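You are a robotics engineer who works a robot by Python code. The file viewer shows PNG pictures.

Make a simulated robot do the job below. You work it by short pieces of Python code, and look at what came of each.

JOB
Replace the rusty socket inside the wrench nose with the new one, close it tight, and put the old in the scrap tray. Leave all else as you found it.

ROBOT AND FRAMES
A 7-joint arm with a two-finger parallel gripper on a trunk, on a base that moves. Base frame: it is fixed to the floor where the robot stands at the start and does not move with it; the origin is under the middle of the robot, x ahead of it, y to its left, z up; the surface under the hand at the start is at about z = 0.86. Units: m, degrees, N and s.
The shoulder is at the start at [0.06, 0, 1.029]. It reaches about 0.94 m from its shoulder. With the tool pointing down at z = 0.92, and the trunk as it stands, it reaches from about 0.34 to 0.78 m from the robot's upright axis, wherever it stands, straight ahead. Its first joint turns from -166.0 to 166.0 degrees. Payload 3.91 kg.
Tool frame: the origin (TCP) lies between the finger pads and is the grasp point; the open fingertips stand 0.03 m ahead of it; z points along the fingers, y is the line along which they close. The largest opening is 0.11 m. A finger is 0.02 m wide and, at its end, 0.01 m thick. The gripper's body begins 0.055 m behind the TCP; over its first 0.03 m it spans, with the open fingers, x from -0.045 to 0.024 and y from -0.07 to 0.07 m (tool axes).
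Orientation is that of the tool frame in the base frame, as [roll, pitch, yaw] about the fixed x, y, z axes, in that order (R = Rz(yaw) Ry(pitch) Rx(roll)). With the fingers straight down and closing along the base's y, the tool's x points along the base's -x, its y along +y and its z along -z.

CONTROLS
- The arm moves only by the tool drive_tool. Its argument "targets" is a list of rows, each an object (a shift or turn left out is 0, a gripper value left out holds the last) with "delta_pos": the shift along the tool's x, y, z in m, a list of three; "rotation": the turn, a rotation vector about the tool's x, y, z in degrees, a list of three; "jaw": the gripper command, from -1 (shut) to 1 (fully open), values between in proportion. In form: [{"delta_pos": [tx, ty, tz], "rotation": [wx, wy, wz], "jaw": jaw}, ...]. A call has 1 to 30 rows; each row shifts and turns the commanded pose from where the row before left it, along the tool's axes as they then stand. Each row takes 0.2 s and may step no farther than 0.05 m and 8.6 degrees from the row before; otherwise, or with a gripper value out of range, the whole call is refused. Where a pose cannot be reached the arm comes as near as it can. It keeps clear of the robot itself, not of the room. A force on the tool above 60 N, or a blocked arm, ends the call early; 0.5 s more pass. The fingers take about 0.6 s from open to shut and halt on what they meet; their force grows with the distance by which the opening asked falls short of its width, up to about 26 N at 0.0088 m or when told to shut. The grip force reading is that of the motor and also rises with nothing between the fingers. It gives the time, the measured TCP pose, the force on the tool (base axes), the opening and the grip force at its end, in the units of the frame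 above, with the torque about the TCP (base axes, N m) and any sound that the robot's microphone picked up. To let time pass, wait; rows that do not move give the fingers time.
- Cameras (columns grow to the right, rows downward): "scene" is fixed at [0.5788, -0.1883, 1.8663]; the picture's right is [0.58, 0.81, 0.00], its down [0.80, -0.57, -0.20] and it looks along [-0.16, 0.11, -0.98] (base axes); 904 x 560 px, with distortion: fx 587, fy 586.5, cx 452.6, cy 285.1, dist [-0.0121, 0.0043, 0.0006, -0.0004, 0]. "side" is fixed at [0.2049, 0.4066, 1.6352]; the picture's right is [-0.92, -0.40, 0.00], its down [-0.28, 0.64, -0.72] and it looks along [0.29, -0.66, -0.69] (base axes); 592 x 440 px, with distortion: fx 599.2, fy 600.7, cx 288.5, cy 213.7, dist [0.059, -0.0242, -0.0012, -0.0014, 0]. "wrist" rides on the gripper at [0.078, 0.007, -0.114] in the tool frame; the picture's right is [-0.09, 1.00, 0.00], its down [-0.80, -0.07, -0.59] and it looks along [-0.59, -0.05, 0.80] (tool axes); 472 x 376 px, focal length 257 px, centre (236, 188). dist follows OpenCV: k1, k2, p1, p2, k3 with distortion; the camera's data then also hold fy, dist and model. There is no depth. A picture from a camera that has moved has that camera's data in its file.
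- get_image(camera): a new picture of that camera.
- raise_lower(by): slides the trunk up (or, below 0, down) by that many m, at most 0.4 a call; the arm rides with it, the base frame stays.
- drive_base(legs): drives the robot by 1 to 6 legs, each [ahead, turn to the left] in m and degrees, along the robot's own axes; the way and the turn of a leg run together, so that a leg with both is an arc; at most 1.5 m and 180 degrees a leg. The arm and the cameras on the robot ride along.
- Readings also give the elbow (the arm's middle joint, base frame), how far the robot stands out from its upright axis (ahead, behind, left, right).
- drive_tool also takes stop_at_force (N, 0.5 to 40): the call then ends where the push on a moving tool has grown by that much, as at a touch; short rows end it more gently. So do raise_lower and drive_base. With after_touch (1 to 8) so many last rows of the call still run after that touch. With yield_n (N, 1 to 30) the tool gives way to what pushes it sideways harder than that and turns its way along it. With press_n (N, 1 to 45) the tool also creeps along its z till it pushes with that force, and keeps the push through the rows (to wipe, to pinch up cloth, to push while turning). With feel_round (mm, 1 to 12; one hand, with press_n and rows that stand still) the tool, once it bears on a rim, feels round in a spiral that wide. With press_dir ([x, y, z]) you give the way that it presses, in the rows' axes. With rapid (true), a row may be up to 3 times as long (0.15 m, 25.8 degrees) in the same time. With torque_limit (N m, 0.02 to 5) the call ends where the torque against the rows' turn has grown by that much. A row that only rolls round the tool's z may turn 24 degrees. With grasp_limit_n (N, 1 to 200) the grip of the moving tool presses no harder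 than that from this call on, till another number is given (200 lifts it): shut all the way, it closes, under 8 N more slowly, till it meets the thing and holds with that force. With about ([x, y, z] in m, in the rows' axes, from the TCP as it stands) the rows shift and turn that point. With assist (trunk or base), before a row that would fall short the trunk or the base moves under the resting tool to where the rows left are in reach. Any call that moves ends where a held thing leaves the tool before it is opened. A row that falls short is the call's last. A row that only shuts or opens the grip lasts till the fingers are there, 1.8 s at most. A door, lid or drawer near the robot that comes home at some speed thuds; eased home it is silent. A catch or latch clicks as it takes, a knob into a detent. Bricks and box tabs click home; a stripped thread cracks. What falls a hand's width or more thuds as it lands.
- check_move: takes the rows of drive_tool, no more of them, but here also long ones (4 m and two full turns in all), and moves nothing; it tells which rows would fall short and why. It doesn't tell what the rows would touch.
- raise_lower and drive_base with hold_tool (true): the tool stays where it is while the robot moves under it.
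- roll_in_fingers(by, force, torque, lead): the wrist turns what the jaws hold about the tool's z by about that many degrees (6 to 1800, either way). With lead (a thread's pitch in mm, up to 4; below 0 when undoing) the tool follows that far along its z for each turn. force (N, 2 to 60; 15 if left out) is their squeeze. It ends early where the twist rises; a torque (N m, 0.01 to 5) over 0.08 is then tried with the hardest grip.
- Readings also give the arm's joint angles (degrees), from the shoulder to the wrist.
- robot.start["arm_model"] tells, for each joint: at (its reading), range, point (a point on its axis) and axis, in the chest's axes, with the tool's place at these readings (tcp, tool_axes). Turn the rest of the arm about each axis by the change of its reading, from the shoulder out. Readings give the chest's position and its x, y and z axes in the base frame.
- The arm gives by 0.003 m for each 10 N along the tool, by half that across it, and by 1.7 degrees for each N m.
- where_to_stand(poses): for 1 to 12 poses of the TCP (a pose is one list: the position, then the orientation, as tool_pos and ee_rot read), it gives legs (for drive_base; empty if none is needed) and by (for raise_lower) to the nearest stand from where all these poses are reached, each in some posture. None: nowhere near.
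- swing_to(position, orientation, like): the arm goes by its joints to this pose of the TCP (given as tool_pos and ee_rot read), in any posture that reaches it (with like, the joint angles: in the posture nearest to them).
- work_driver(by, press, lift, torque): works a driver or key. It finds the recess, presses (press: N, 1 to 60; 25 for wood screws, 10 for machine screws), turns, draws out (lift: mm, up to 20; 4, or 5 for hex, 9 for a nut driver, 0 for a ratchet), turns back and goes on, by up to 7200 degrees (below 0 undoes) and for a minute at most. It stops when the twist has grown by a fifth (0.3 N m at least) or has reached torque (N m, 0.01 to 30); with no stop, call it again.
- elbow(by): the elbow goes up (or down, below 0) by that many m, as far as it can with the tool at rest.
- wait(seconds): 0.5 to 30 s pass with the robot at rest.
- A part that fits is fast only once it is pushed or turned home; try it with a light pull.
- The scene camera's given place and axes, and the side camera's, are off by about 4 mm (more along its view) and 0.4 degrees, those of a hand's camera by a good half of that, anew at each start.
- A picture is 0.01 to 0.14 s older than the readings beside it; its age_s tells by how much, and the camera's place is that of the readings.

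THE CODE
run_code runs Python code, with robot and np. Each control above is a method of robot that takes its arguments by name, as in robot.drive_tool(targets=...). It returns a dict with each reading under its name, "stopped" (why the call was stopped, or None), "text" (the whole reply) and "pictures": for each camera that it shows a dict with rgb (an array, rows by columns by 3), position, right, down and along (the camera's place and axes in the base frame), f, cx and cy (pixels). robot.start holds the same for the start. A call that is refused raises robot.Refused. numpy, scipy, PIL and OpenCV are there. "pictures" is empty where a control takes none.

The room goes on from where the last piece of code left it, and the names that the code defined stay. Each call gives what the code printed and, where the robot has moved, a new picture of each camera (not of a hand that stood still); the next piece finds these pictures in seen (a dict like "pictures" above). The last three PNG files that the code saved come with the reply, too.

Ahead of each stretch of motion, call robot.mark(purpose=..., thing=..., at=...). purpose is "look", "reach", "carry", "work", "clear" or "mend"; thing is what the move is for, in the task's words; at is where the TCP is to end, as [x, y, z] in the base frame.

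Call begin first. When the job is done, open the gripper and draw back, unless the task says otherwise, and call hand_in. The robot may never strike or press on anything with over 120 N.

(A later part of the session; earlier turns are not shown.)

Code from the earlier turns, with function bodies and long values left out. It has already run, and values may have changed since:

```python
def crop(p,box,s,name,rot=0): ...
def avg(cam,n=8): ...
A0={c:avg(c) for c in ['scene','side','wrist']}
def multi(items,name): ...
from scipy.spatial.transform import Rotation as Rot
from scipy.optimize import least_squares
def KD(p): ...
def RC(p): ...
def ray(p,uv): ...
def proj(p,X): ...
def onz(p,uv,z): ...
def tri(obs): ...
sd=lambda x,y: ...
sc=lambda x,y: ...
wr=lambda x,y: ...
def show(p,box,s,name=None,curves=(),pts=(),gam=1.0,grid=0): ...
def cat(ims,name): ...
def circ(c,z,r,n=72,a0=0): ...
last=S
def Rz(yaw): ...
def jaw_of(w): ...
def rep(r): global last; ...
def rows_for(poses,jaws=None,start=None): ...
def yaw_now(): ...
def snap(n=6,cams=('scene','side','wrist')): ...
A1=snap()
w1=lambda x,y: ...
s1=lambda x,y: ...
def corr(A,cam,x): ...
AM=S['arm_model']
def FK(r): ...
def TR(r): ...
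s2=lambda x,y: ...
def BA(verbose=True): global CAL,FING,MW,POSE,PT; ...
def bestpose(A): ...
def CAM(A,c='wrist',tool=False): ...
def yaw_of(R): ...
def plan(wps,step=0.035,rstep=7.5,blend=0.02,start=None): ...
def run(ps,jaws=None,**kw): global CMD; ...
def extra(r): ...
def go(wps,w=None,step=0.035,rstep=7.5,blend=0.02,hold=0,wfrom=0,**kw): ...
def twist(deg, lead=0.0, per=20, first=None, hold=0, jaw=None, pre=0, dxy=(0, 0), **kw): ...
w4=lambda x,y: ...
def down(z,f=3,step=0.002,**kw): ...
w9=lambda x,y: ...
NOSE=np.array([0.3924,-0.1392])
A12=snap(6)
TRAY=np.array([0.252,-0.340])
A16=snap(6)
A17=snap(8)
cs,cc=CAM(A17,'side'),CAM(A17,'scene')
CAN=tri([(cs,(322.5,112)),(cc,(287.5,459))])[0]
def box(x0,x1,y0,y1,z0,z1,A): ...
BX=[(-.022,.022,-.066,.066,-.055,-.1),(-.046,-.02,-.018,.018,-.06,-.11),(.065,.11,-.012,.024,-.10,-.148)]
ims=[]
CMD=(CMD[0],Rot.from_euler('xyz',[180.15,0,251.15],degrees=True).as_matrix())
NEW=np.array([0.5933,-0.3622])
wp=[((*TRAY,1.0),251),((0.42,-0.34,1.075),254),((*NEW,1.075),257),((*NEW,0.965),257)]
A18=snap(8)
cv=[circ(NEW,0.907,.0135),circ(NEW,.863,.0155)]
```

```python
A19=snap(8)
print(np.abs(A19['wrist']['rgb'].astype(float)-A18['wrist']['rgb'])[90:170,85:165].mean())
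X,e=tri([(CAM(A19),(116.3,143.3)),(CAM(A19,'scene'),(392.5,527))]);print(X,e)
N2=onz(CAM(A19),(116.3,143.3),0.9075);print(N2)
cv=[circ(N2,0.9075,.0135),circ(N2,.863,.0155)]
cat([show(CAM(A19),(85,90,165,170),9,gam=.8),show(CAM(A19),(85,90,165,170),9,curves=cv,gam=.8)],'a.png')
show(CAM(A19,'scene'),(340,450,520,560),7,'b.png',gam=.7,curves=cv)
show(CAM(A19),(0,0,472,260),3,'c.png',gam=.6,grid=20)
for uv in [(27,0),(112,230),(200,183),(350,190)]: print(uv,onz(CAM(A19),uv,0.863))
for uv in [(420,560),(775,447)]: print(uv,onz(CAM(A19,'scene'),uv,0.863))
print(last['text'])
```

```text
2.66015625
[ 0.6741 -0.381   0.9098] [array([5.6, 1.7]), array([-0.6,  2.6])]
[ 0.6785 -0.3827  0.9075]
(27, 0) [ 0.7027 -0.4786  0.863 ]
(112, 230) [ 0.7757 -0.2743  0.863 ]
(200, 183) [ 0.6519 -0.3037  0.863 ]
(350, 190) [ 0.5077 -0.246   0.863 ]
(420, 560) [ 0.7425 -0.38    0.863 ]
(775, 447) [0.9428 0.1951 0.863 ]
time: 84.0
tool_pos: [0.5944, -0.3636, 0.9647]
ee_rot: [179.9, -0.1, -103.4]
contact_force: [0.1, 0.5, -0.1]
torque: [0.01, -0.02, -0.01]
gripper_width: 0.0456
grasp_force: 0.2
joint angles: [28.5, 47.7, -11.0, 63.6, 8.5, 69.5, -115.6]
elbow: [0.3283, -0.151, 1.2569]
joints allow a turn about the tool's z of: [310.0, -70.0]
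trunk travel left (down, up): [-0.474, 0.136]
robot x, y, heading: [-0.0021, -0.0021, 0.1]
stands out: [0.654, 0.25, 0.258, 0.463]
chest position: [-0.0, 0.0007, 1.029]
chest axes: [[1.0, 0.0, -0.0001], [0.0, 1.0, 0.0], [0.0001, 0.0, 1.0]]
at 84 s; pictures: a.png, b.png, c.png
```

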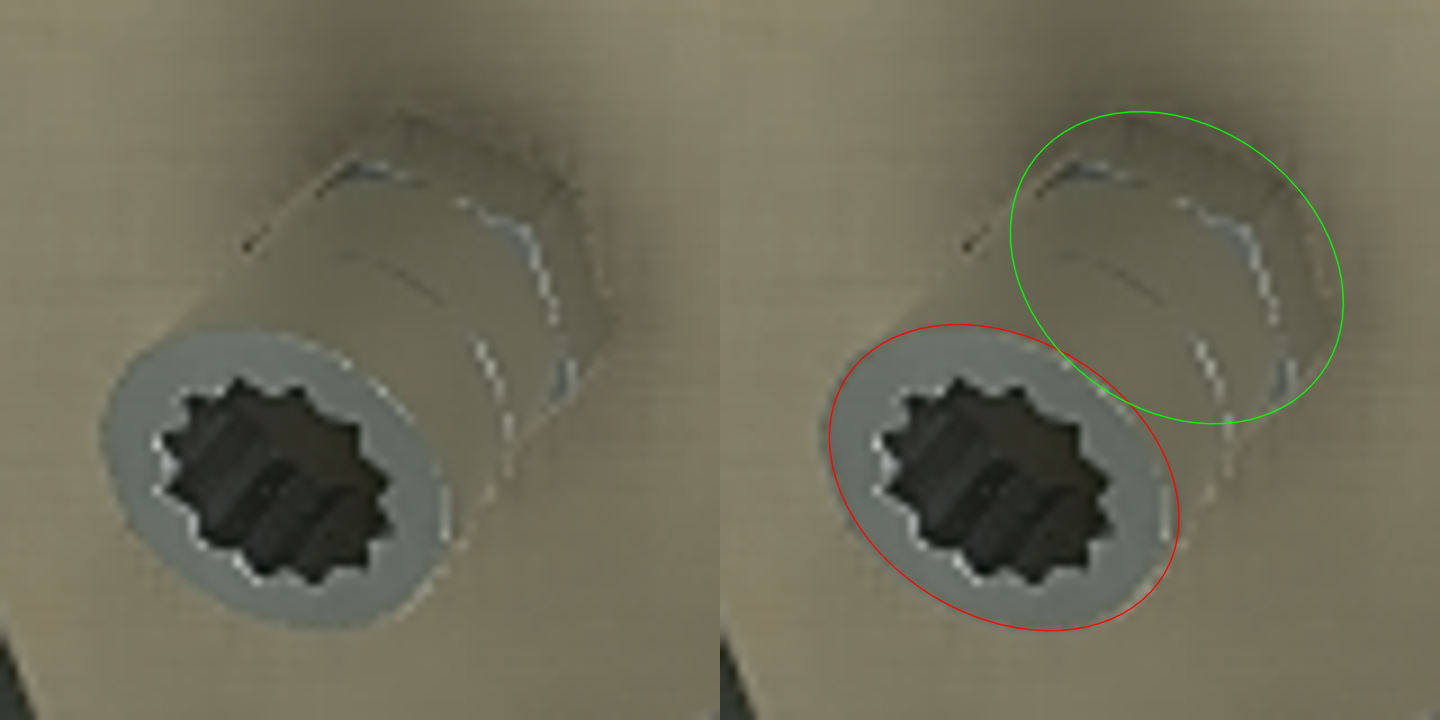

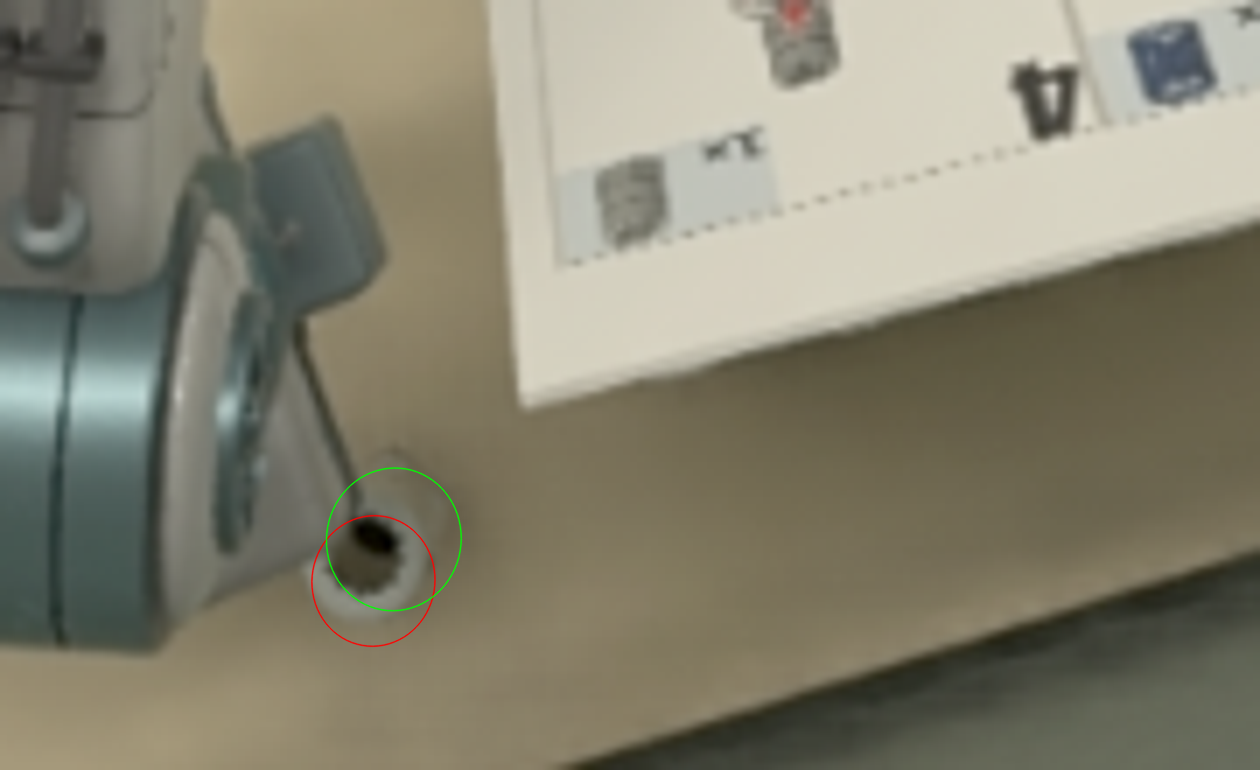

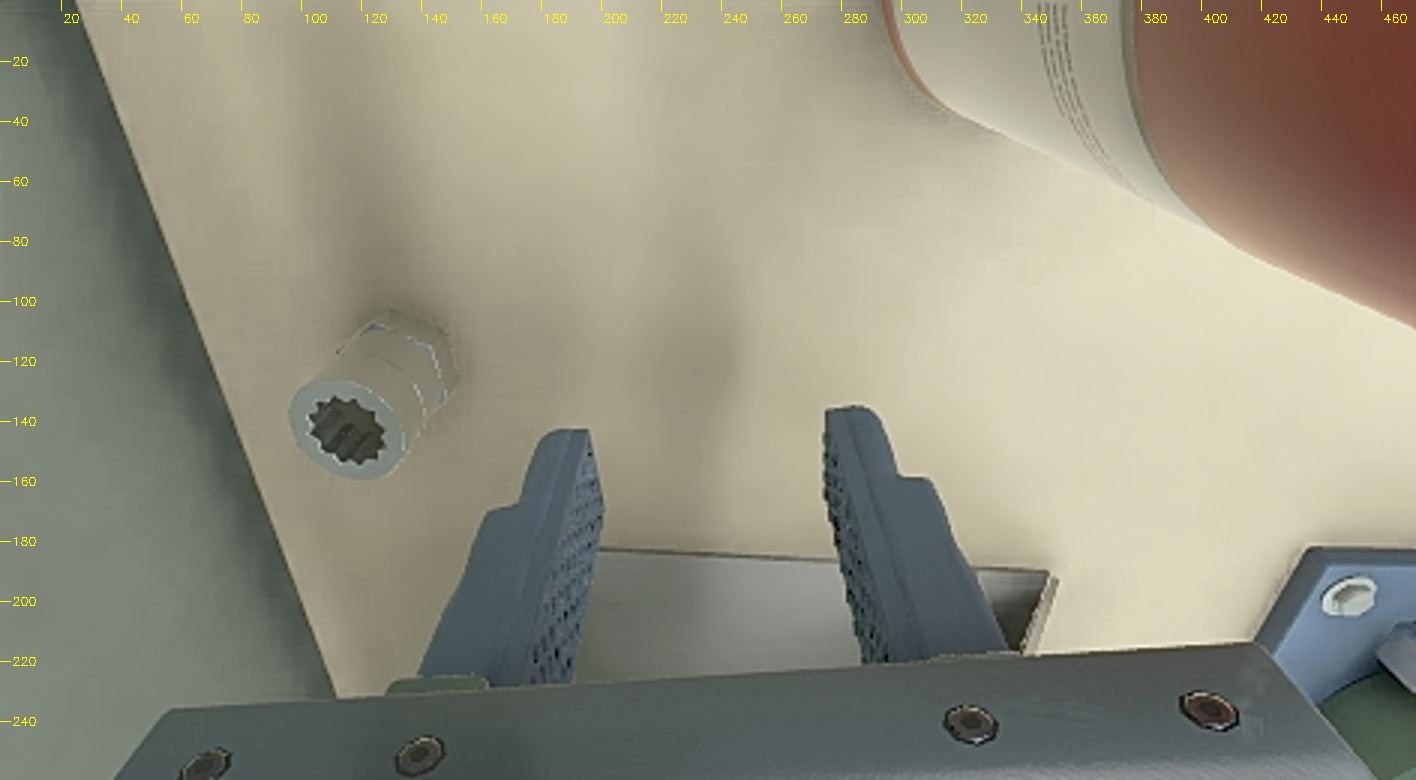

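```python
cc=CAM(A19,'scene');cs=CAM(A19,'side')
dep=np.array([0.9436,-0.331])
for uv in [(745,392),(904,350)]: 
    X=onz(cc,uv,0.0);print('floor/wall',X,X[:2]@dep)
print('table edge',np.array([0.7425,-0.38])@dep,np.array([0.9428,0.1951])@dep,'socket',np.array([0.677,-0.382])@dep)
for y in (257,245):
    wp=[((0.64,-0.385,0.965),y),((0.677,-0.382,0.95),y),((0.677,-0.382,0.913),y)]
    print(robot.check_move(targets=rows_for(plan(wp,.02),None,CMD))['text'])
def chain(q,r):
    q=np.radians(np.array(q)-AM['at']);T=np.eye(4);P=[];Ax=[];Ts=[]
    for qi,pt,ax in zip(q,AM['point'],AM['axis']):
        ax=np.array(ax)/np.linalg.norm(ax);P.append((T@np.r_[pt,1])[:3]+r['chest position']);Ax.append(T[:3,:3]@ax)
        Ri=Rot.from_rotvec(ax*qi).as_matrix();M=np.eye(4);M[:3,:3]=Ri;M[:3,3]=pt-Ri@np.array(pt);T=T@M;Ts.append(T)
    return np.array(P),np.array(Ax),(T@np.r_[AM['tcp'],1])[:3]+r['chest position'],T[:3,:3]@np.array(AM['tool_axes']).T
P_,Ax,_,_=chain(last['joint angles'],last);print(P_,Ax)
W=P_[5];f=Ax[4];s=Ax[5];u=np.cross(f,s);print(u)
def rect(d,hw,hh): return np.array([W-f*d+s*a*hw+u*b*hh for a,b in[(1,1),(1,-1),(-1,-1),(-1,1)]])
a=np.linspace(0,6.283,40)[:,None]
cv=[rect(.07,.03,.035),rect(.15,.03,.035),W+s*.038+.035*(f*np.cos(a)+u*np.sin(a)),W-s*.038+.035*(f*np.cos(a)+u*np.sin(a))]
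cat([show(cc,(260,360,440,560),4.5,curves=cv),show(cs,(200,10,350,180),4.5,curves=cv)],'a.png')
q0=np.array(last['joint angles']);COR=np.array([0.6454,-0.3011,1.1252])
for z in (0.965,0.94,0.913):
    tg=np.array([0.677,-0.382,z])
    def res(q):
        _,_,t,R=chain(q,last);return np.r_[(t-tg)*1000,Rot.from_matrix(R@Rz(251).T).as_rotvec(degrees=True)*5,(q-q0)*.01]
    q=least_squares(res,q0).x;P_,Ax,t,_=chain(q,last);W=P_[5];f=Ax[4];s=Ax[5];u=np.cross(f,s)
    print(q.round(1),t,'corner in forearm frame',[round((COR-W)@v,4) for v in(f,s,u)])
```

```text
floor/wall [1.0779 0.5631 0.    ] 0.8307141304635693
floor/wall [1.2756 1.0608 0.    ] 0.8525054403943988
table edge 0.826403 0.82504798 socket 0.7652592000000001
every row is in reach
every row is in reach
[[ 0.06    0.0007  0.8691]
 [ 0.06    0.0007  1.0291]
 [ 0.1341 -0.0395  1.1058]
 [ 0.3254 -0.1517  1.2574]
 [ 0.4207 -0.2215  1.2531]
 [ 0.5939 -0.3617  1.1695]
 [ 0.5937 -0.3618  1.0995]] [[ 0.      0.     -1.    ]
 [ 0.4771  0.8789  0.    ]
 [ 0.65   -0.3529  0.673 ]
 [ 0.5811  0.8015 -0.1411]
 [ 0.7276 -0.5894 -0.3511]
 [ 0.6287  0.7777 -0.0027]
 [-0.0024 -0.0015 -1.    ]]
[ 0.2746 -0.2187  0.9363]
[  30.8   73.4   -9.6   11.9    9.3   94.4 -103.8] [ 0.6738 -0.38    0.9643] corner in forearm frame [np.float64(-0.0682), np.float64(0.051), np.float64(-0.0384)]
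[  30.8   75.3  -10.    12.     9.7   92.8 -103.9] [ 0.6762 -0.3815  0.9398] corner in forearm frame [np.float64(-0.0699), np.float64(0.0508), np.float64(-0.0161)]
[  30.    73.1  -10.4   21.    10.    86.2 -104.7] [ 0.677 -0.382  0.913] corner in forearm frame [np.float64(-0.0715), np.float64(0.0498), np.float64(0.0025)]
at 84 s; pictures: scene, wrist, side, a.png
```

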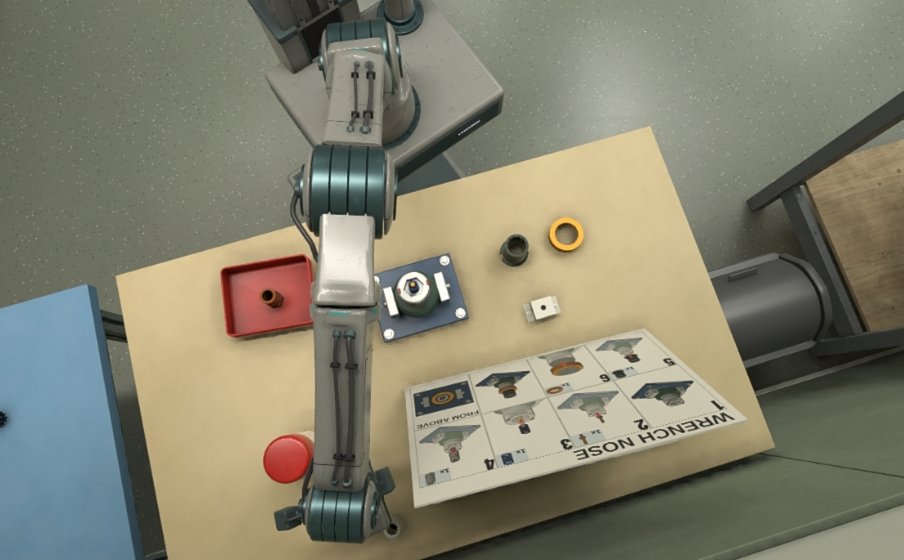

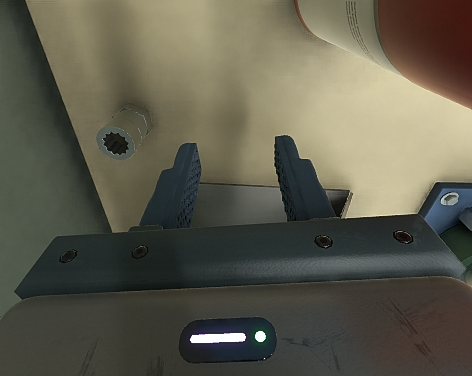

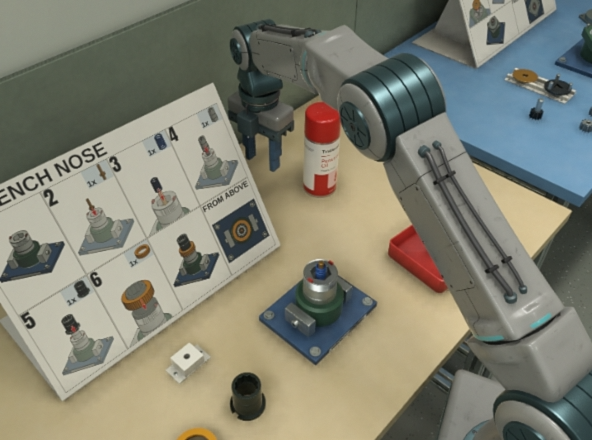

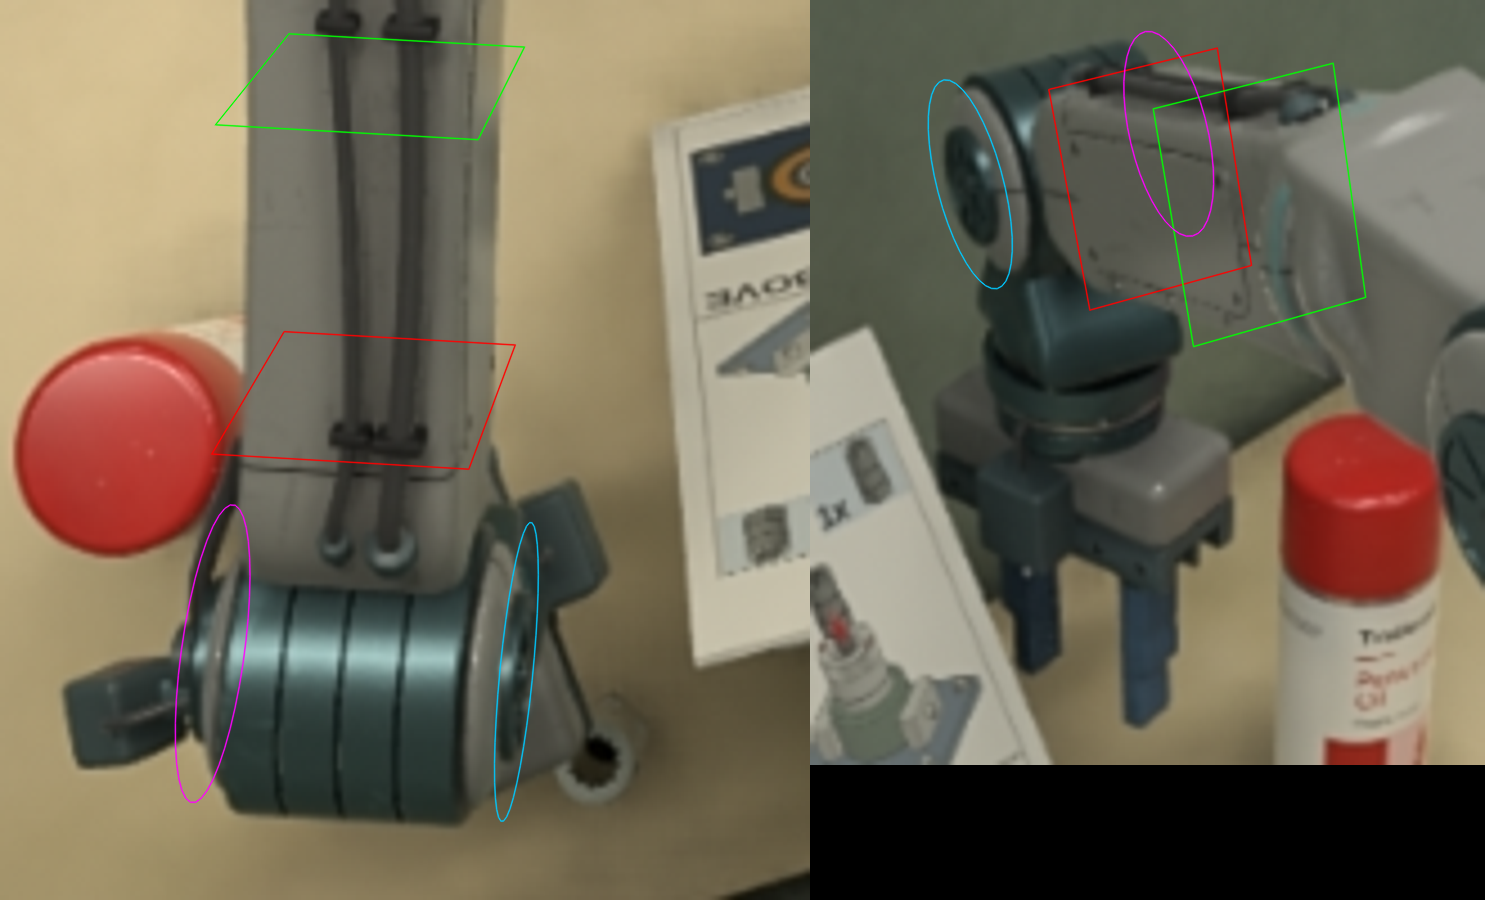

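```python
show(cc,(720,330,904,560),4,'a.png',gam=.7,grid=20)
show(cs,(0,0,240,130),5,'b.png',gam=.7,grid=20)
p=CAM(A19);q=lambda x,y:(85+x/9-.5,90+y/9-.5)
def fitpoly(p,uvs,z,n):
    P=np.array([onz(p,uv,z)[:2] for uv in uvs])
    f=lambda x:np.linalg.norm(P-x[:2],axis=1)-x[2]
    x=least_squares(f,np.r_[P.mean(0),.01]).x
    a=np.arctan2(*(P-x[:2]).T[::-1]);m=np.degrees(np.angle(np.exp(1j*n*a).mean()))/n
    return x,m%(360/n),np.degrees(a).round(1)%(360/n)
star=[(238,377),(303,386),(360,425),(391,482),(395,535),(368,571),(316,587),(255,574),(198,537),(164,487),(160,434),(187,394)]
print(fitpoly(p,[q(*a) for a in star],0.9075,12))
print(fitpoly(p,[q(*a) for a in [(243,249),(350,164),(527,225),(575,385)]],0.876,6))
print(fitpoly(p,[q(*a) for a in [(405,115),(572,180),(618,325)]],0.863,6))
```

```text
(array([ 0.6791, -0.3828,  0.0093]), np.float64(14.013746069958747), array([15.8, 15.3, 15. , 12.8, 12.4, 14.7, 14.4, 14.1, 12.5, 13.1, 13.5,
       14.7]))
(array([ 0.6783, -0.3832,  0.015 ]), np.float64(17.27742337580549), array([14.6, 19.4, 18. , 17.1]))
(array([ 0.6777, -0.383 ,  0.0148]), np.float64(18.53012753748011), array([19.7, 17. , 18.9]))
at 84 s; pictures: a.png, b.png
```

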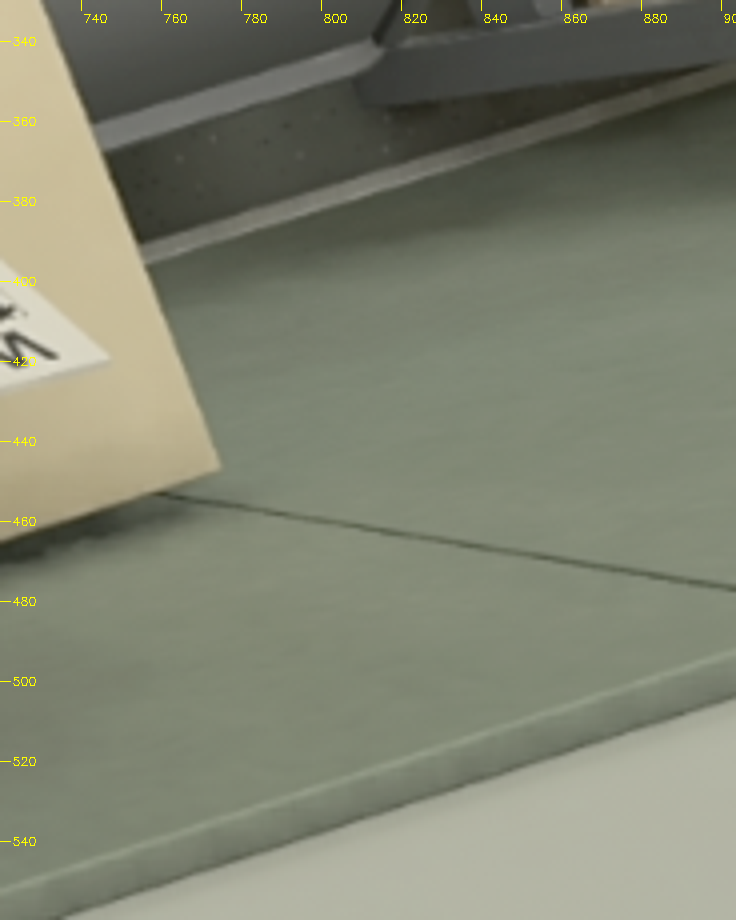

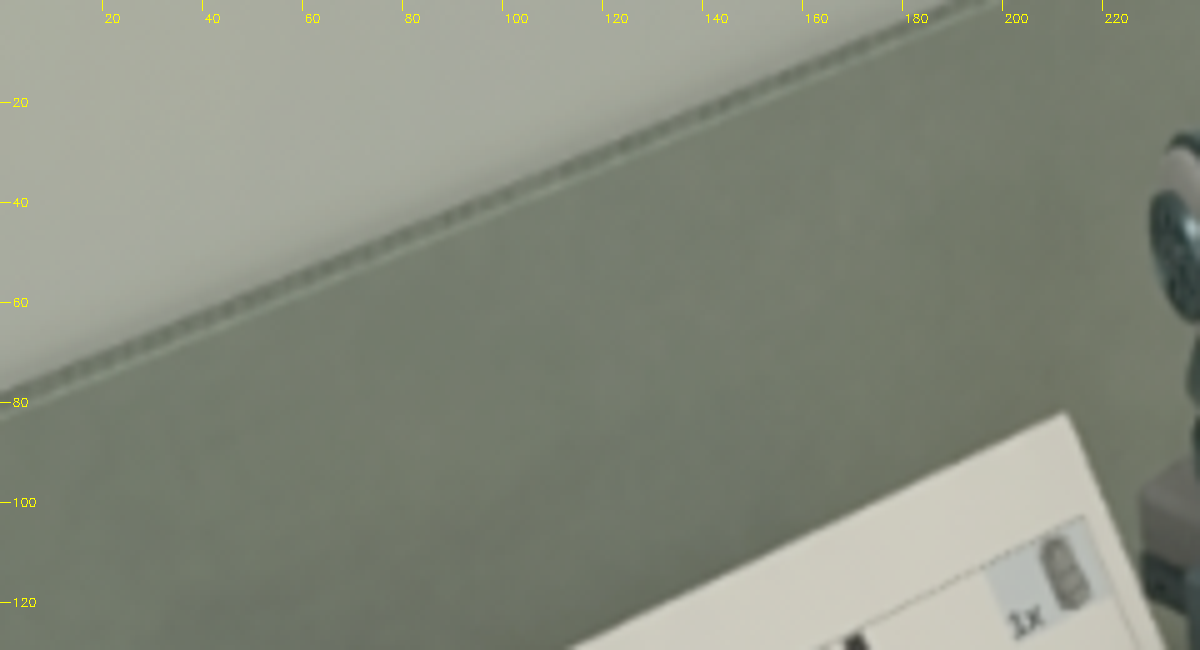

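```python
L=[(cc,(720,552)),(cc,(903,493)),(cs,(0,82.5)),(cs,(198,1.5))]
for z in (1.0,1.05,1.1,1.12,1.15,1.2):
    print(z,[round(onz(p,uv,z)[:2]@dep,4) for p,uv in L])
```

```text
1.0 [np.float64(0.9038), np.float64(0.9047), np.float64(1.1607), np.float64(1.1546)]
1.05 [np.float64(0.8867), np.float64(0.8876), np.float64(1.0739), np.float64(1.0682)]
1.1 [np.float64(0.8695), np.float64(0.8704), np.float64(0.987), np.float64(0.9819)]
1.12 [np.float64(0.8627), np.float64(0.8635), np.float64(0.9522), np.float64(0.9473)]
1.15 [np.float64(0.8524), np.float64(0.8532), np.float64(0.9001), np.float64(0.8955)]
1.2 [np.float64(0.8353), np.float64(0.8361), np.float64(0.8132), np.float64(0.8091)]
at 84 s; pictures: none, as the robot has not moved
```

```python
NEW=np.array([0.678,-0.3828])
CMD=(CMD[0]+np.array([0.0003,-0.0004,0]),Rot.from_euler('xyz',[179.95,-0.05,256.8],degrees=True).as_matrix())
robot.mark(purpose='reach',thing='new socket',at=[*NEW,0.9135])
r=go([((0.635,-0.382,0.95),255),((*NEW,0.945),255)],step=.015,blend=.02,hold=2)
print(r['text'])
A20=snap(8)
cv=[circ(NEW,0.9075,.0133),circ(NEW,.863,.0152,6,15)]
show(CAM(A20),(195,80,285,170),11,'a.png',curves=cv,gam=.8)
```

```text
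t 86.3 pos [0.6732, -0.3823, 0.9435] rot [179.8, 0.0, -104.7] F [-0.5, 0.4, 0.1] T [-0.01, -0.03, -0.01] w 0.0456 g 0.1 j7 -107.7 stop None
   >> out of reach, approached as far as the arm can: row 8 (row 8: the arm is stretched; short by 0.004 m and 0.0 degrees)
   est [ 0.6729 -0.3831  0.9434] [ 179.721    -0.0586 -104.768 ] off cmd mm [-5.1259 -0.3464 -1.5888]
time: 86.3
tool_pos: [0.6732, -0.3823, 0.9435]
ee_rot: [179.8, 0.0, -104.7]
contact_force: [-0.5, 0.4, 0.1]
torque: [-0.01, -0.03, -0.01]
gripper_width: 0.0456
grasp_force: 0.1
joint angles: [31.4, 77.7, -9.3, 6.9, 8.9, 95.8, -107.7]
elbow: [0.3833, -0.2024, 1.0755]
out of reach, approached as far as the arm can: row 8 (row 8: the arm is stretched; short by 0.004 m and 0.0 degrees)
joints allow a turn about the tool's z of: [280.0, -60.0]
trunk travel left (down, up): [-0.474, 0.136]
robot x, y, heading: [-0.0021, -0.0021, 0.1]
stands out: [0.734, 0.25, 0.258, 0.483]
chest position: [-0.0005, -0.0009, 1.033]
chest axes: [[1.0, 0.0, 0.0001], [0.0, 1.0, 0.0], [-0.0001, 0.0, 1.0]]
at 86 s; pictures: scene, wrist, side, a.png
```

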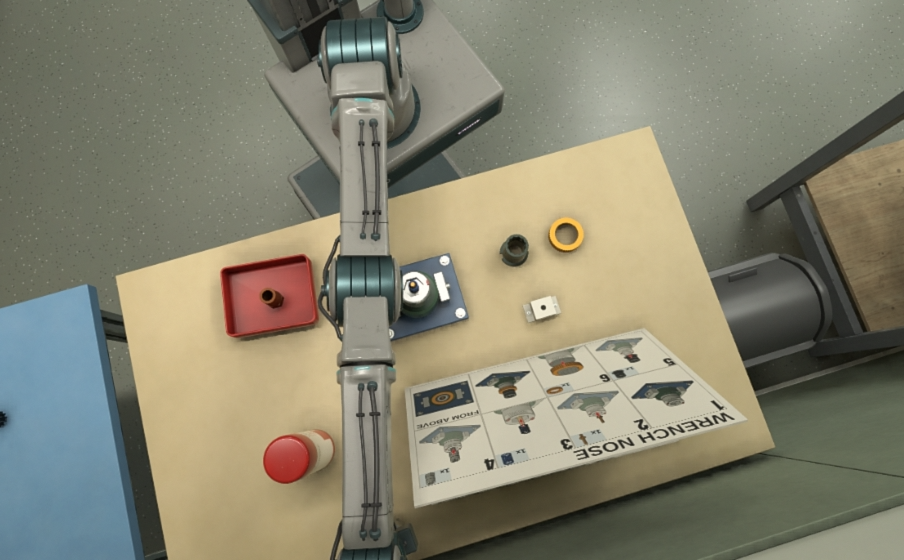

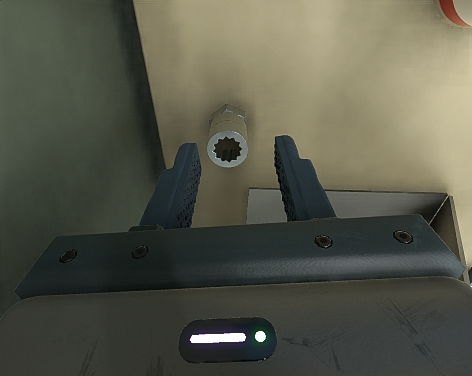

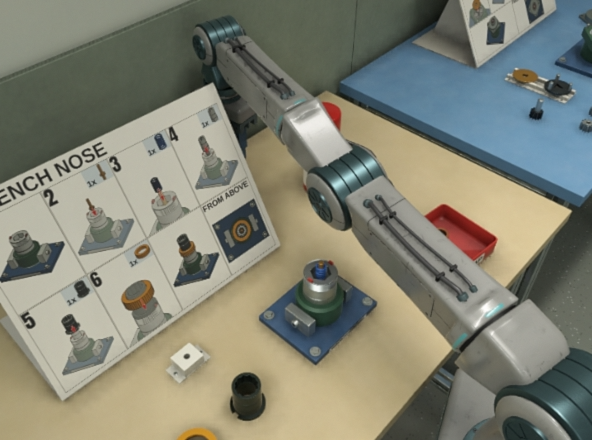

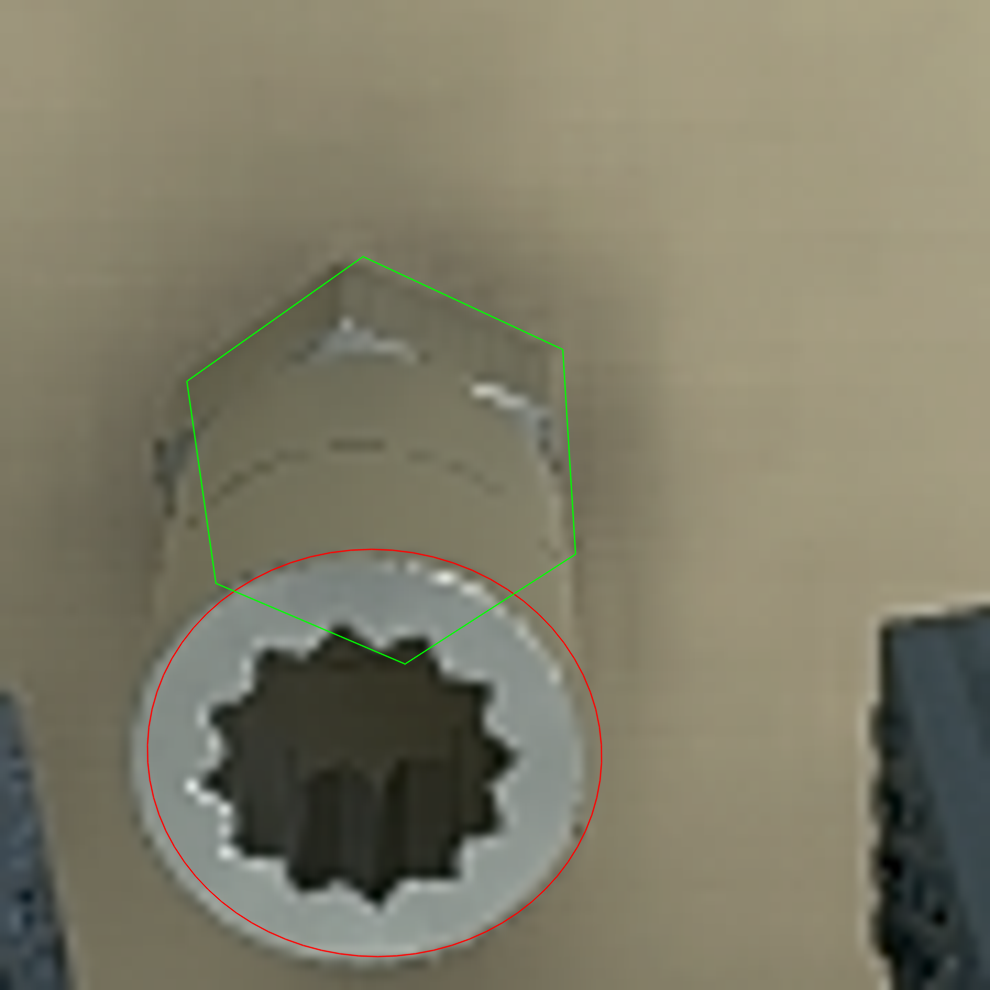

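```python
r=rep(robot.raise_lower(by=0.08,hold_tool=True)); print(r['text'])
def FK(r):
    q=np.radians(np.array(r['joint angles'])-AM['at']);T=np.eye(4)
    for qi,pt,ax in zip(q,AM['point'],AM['axis']):
        ax=np.array(ax)/np.linalg.norm(ax);Ri=Rot.from_rotvec(ax*qi).as_matrix();M=np.eye(4);M[:3,:3]=Ri;M[:3,3]=pt-Ri@np.array(pt);T=T@M
    ch=np.array([-0.0001,0.0007,1.0286+(0.136-r['trunk travel left (down, up)'][1])])
    return ch+(T@np.r_[AM['tcp'],1])[:3], T[:3,:3]@np.array(AM['tool_axes']).T
print(FK(r)[0],TR(r)[0],Rot.from_matrix(TR(r)[1]).as_euler('xyz',degrees=True))
A21=snap(8)
NEW=np.array([0.679,-0.3818])
cv=[circ(NEW,0.9075,.0133),circ(NEW,.863,.0152,6,15)]
show(CAM(A21),(195,80,285,180),10,'a.png',curves=cv,gam=.8)
```

```text
t 87.4 pos [0.6742, -0.3828, 0.9431] rot [179.8, -0.1, -104.7] F [0.6, 0.4, -0.1] T [-0.01, 0.01, -0.02] w 0.0456 g 0.0 j7 -107.3 stop None
time: 87.4
tool_pos: [0.6742, -0.3828, 0.9431]
ee_rot: [179.8, -0.1, -104.7]
contact_force: [0.6, 0.4, -0.1]
torque: [-0.01, 0.01, -0.02]
gripper_width: 0.0456
grasp_force: 0.0
joint angles: [31.7, 81.7, -10.3, 1.9, 10.0, 96.6, -107.3]
elbow: [0.3813, -0.2059, 1.0747]
out of reach, approached as far as the arm can: row 1
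trunk travel left (down, up): [-0.498, 0.112]
robot x, y, heading: [-0.0021, -0.0021, 0.1]
stands out: [0.735, 0.25, 0.258, 0.484]
chest position: [-0.0006, 0.0, 1.0545]
chest axes: [[1.0, 0.0, 0.0], [0.0, 1.0, 0.0], [0.0, 0.0, 1.0]]
[ 0.6746 -0.3824  0.9419] [ 0.6744 -0.3826  0.9425] [ 179.782    -0.1455 -104.7336]
at 87 s; pictures: scene, wrist, side, a.png
```

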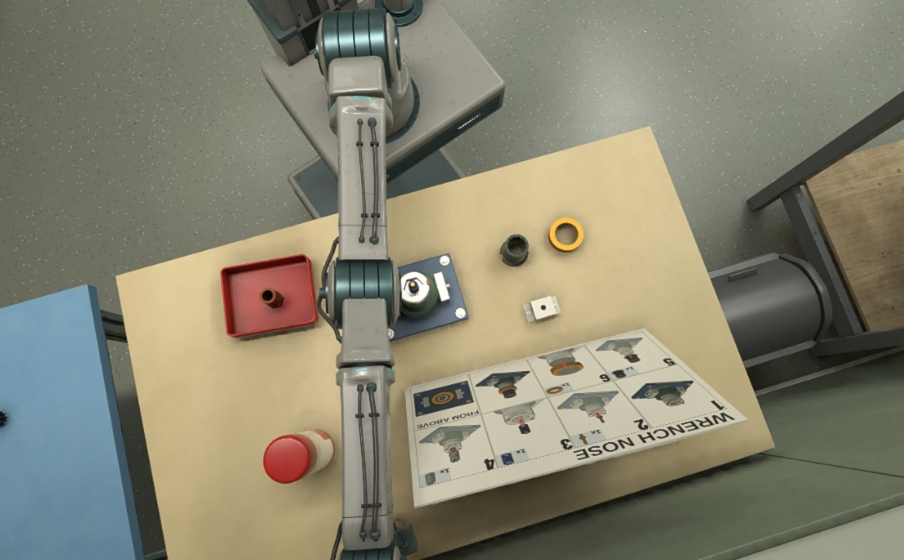

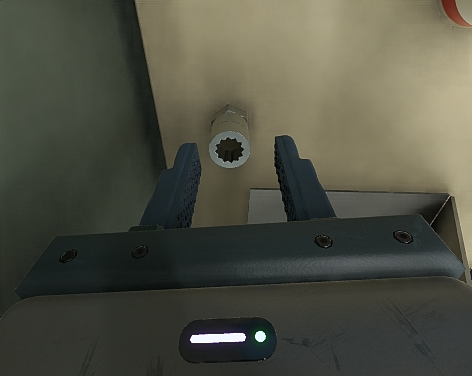

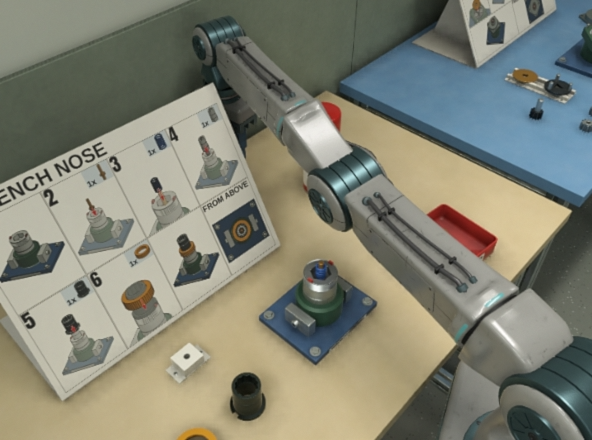

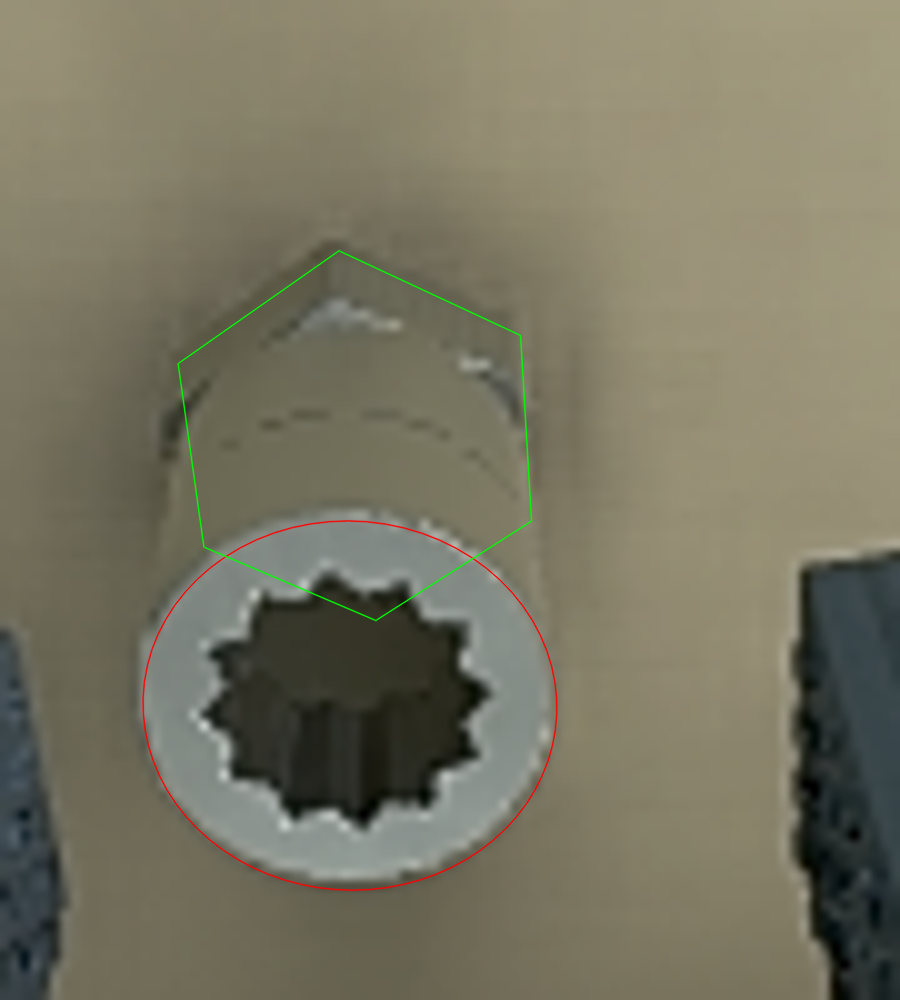

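```python
t,R=TR(last)
for d in [(0,0,0),(-.001,0,0),(-.002,0,0),(-.004,0,0),(.003,0,0),(.006,0,0),(.01,0,0),(.02,0,0),(0,0,-.03),(.004,0,-.03),(.008,0,-.03),(.02,0,-.03)]:
    print(d,robot.check_move(targets=rows_for([(t+d,R)],None,(t,R)))['text'][:200])
```

```text
(0, 0, 0) every row is in reach
(-0.001, 0, 0) every row is in reach
(-0.002, 0, 0) every row is in reach
(-0.004, 0, 0) every row is in reach
(0.003, 0, 0) every row is in reach
(0.006, 0, 0) every row is in reach
(0.01, 0, 0) would fall short: row 1 (row 1: the arm is stretched; short by 0.007 m and 0.0 degrees; the last pose is in reach with the trunk moved by 0.05 m; with assist the robot looks for a place from which the
(0.02, 0, 0) would fall short: row 1 (row 1: the arm is stretched; short by 0.017 m and 0.0 degrees; no clear posture reaches the last pose from here; it does with the base 0.1 m ahead and 0.0 to the left; it does
(0, 0, -0.03) every row is in reach
(0.004, 0, -0.03) every row is in reach
(0.008, 0, -0.03) every row is in reach
(0.02, 0, -0.03) would fall short: row 1 (row 1: the arm is stretched; short by 0.026 m and 0.0 degrees; no clear posture reaches the last pose from here; it does with the base 0.1 m ahead and 0.0 to the left; it does
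at 87 s; pictures: scene, wrist, side
```

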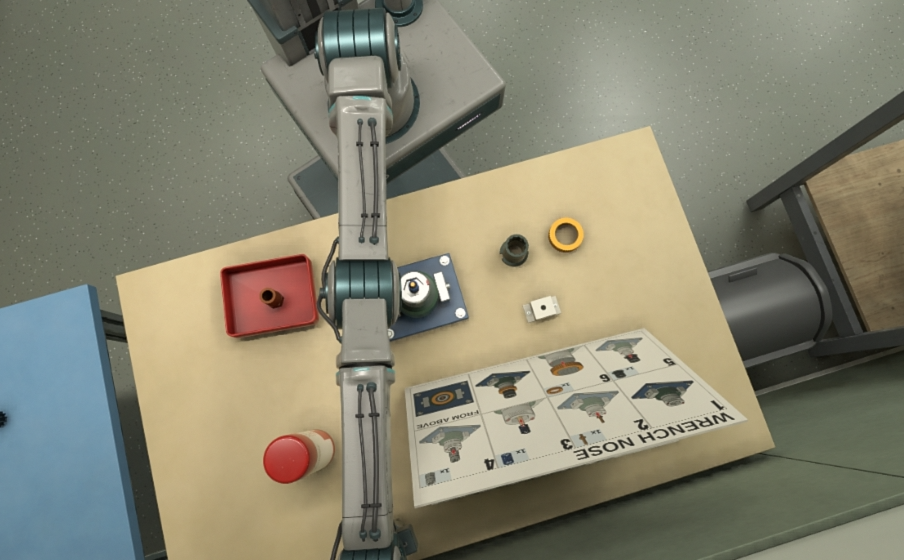

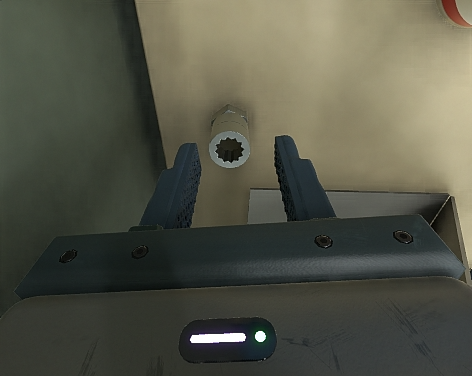

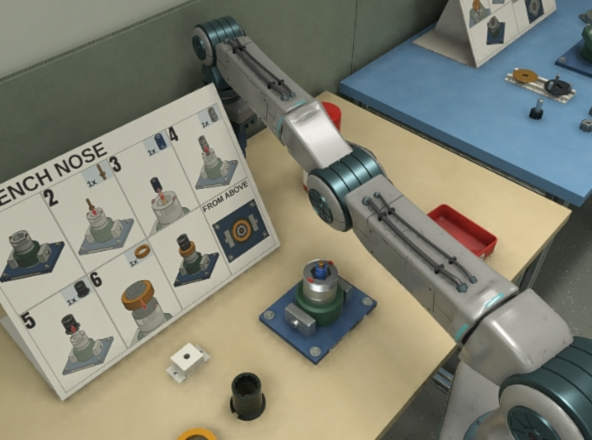

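```python
CMD=TR(last);t,R=CMD
tg=np.array([0.6774,-0.3822,0.9135])
r=run([(t+(tg-t)*np.array([s*s,s*s,s]),R) for s in(.15,.45,.75,.93,1,1)],[None,None,None,jaw_of(.038),None,None])
print(r['elbow'],r['joint angles'])
A22=snap(8)
pt=CAM(A22,tool=True)
cv=[circ((0,0),0.006,.0133),circ((0,0),.0505,.0152,6,0)]
cat([show(CAM(A22,tool=True),(195,100,280,200),8,curves=cv,gam=.8),show(CAM(A17,tool=True),(195,100,280,200),8,curves=cv,gam=.7)],'a.png')
```

```text
t 88.7 pos [0.6782, -0.3839, 0.9149] rot [179.6, -0.1, -104.7] F [0.1, -0.7, -0.3] T [-0.01, 0.01, 0.0] w 0.0376 g 0.0 j7 -107.1 stop None
   est [ 0.6778 -0.3832  0.9138] [ 179.5824   -0.1246 -104.7595] off cmd mm [ 0.3929 -0.9696  0.2953]
[0.3819, -0.2053, 1.0575] [31.6, 84.1, -10.2, 1.7, 9.9, 94.6, -107.1]
at 89 s; pictures: scene, wrist, side, a.png
```

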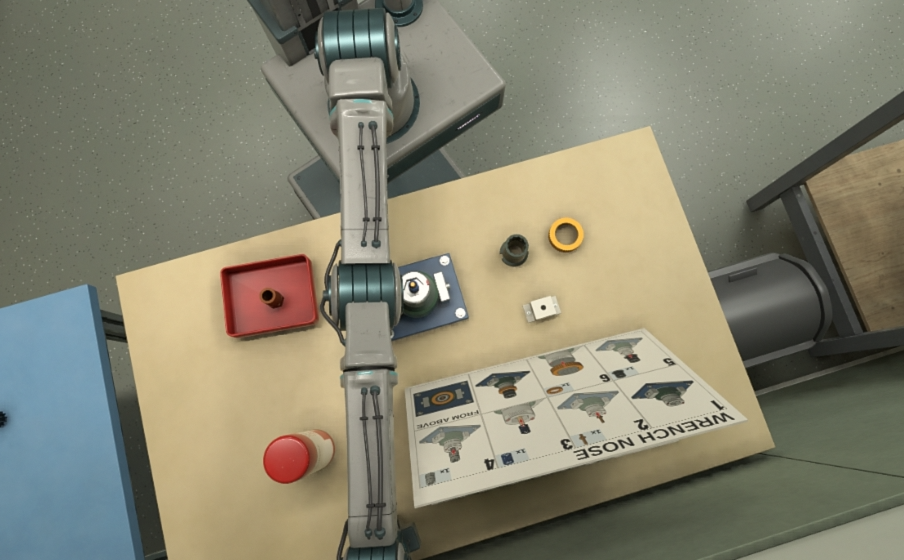

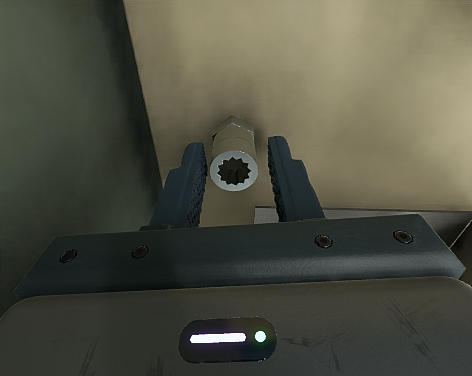

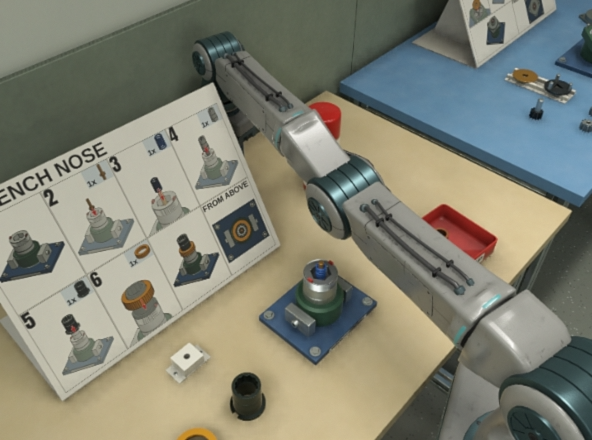

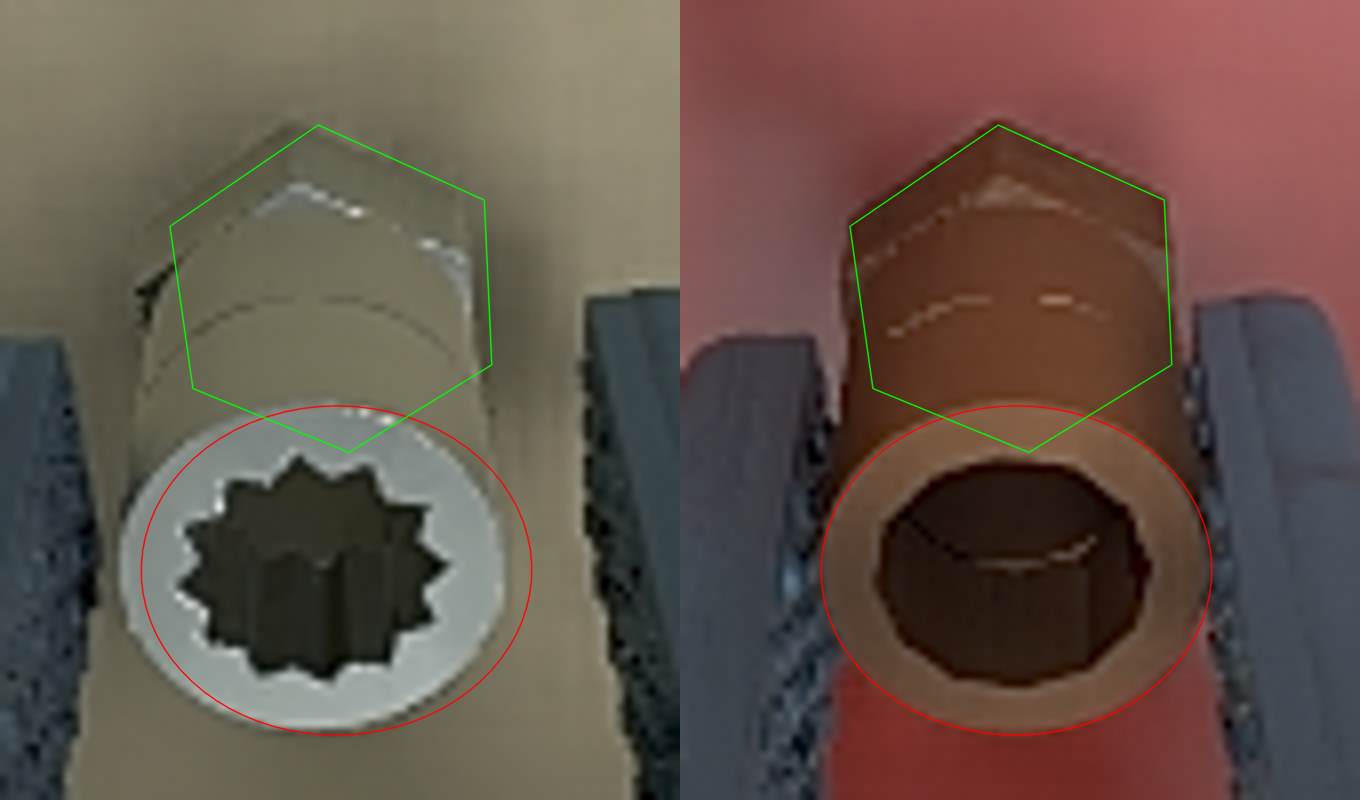

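```python
r=run([CMD]*4,[jaw_of(.031),jaw_of(.025),-1,None])
assert 0.024<r['gripper_width']<0.028
A23=snap(4,('wrist',))
CMD=(np.array([0.6776,-0.3827,0.9137]),Rot.from_euler('xyz',[179.7,-0.13,255.25],degrees=True).as_matrix())
robot.mark(purpose='carry',thing='new socket into the wrench nose',at=[*NOSE,0.9995])
wp=[((0.673,-0.381,0.928),255),((0.635,-0.380,0.945),255),((0.595,-0.362,0.985),255),((0.565,-0.34,1.07),254),((0.46,-0.25,1.08),252),((*NOSE,1.08),251),((*NOSE,1.056),251)]
ps=plan(wp[:3],step=.018,blend=.015)[:-2]
ps+=plan(wp[2:],step=.036,blend=.03,start=ps[-1])
r=run(ps+[ps[-1]])
print(r['elbow'],r['joint angles'],r['trunk travel left (down, up)'])
A24=snap(8)
cat([show(CAM(A24,tool=True),(195,70,280,200),8,curves=cv,gam=.8),show(CAM(A16,tool=True),(195,70,280,200),8,curves=cv,gam=.8)],'a.png')
cat([show(A24['side'],(285,205,355,310),9,gam=.8),show(A16['side'],(285,205,355,310),9,gam=.8)],'b.png')
```

```text
t 90.4 pos [0.6778, -0.3833, 0.9148] rot [179.7, 0.0, -104.9] F [0.3, 0.8, 0.6] T [0.01, 0.02, -0.01] w 0.0263 g 25.9 j7 -107.0 stop None
   >> mean force: [0.1, -0.09, 0.14]
   est [ 0.678  -0.3828  0.9136] [ 179.6577   -0.0218 -104.9518] off cmd mm [ 0.6089 -0.6342  0.1486]
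t 91.3 pos [0.6774, -0.3822, 0.9215] rot [179.7, -0.1, -104.9] F [0.6, 0.7, -1.6] T [0.04, 0.0, 0.0] w 0.0263 g 25.6 j7 -106.9 stop None
   >> out of reach, approached as far as the arm can: row 2 (row 2: joint 4 at its end (1 is at the shoulder); short by 0.015 m and 0.0 degrees)
   est [ 0.6769 -0.3823  0.9205] [ 179.6443   -0.078  -104.9793] off cmd mm [ 284.4841 -243.1472 -135.4758]
[0.3806, -0.2069, 1.0575] [31.7, 83.7, -10.1, 1.4, 9.9, 95.3, -106.9] [-0.498, 0.112]
at 91 s; pictures: scene, wrist, side, a.png, b.png
```

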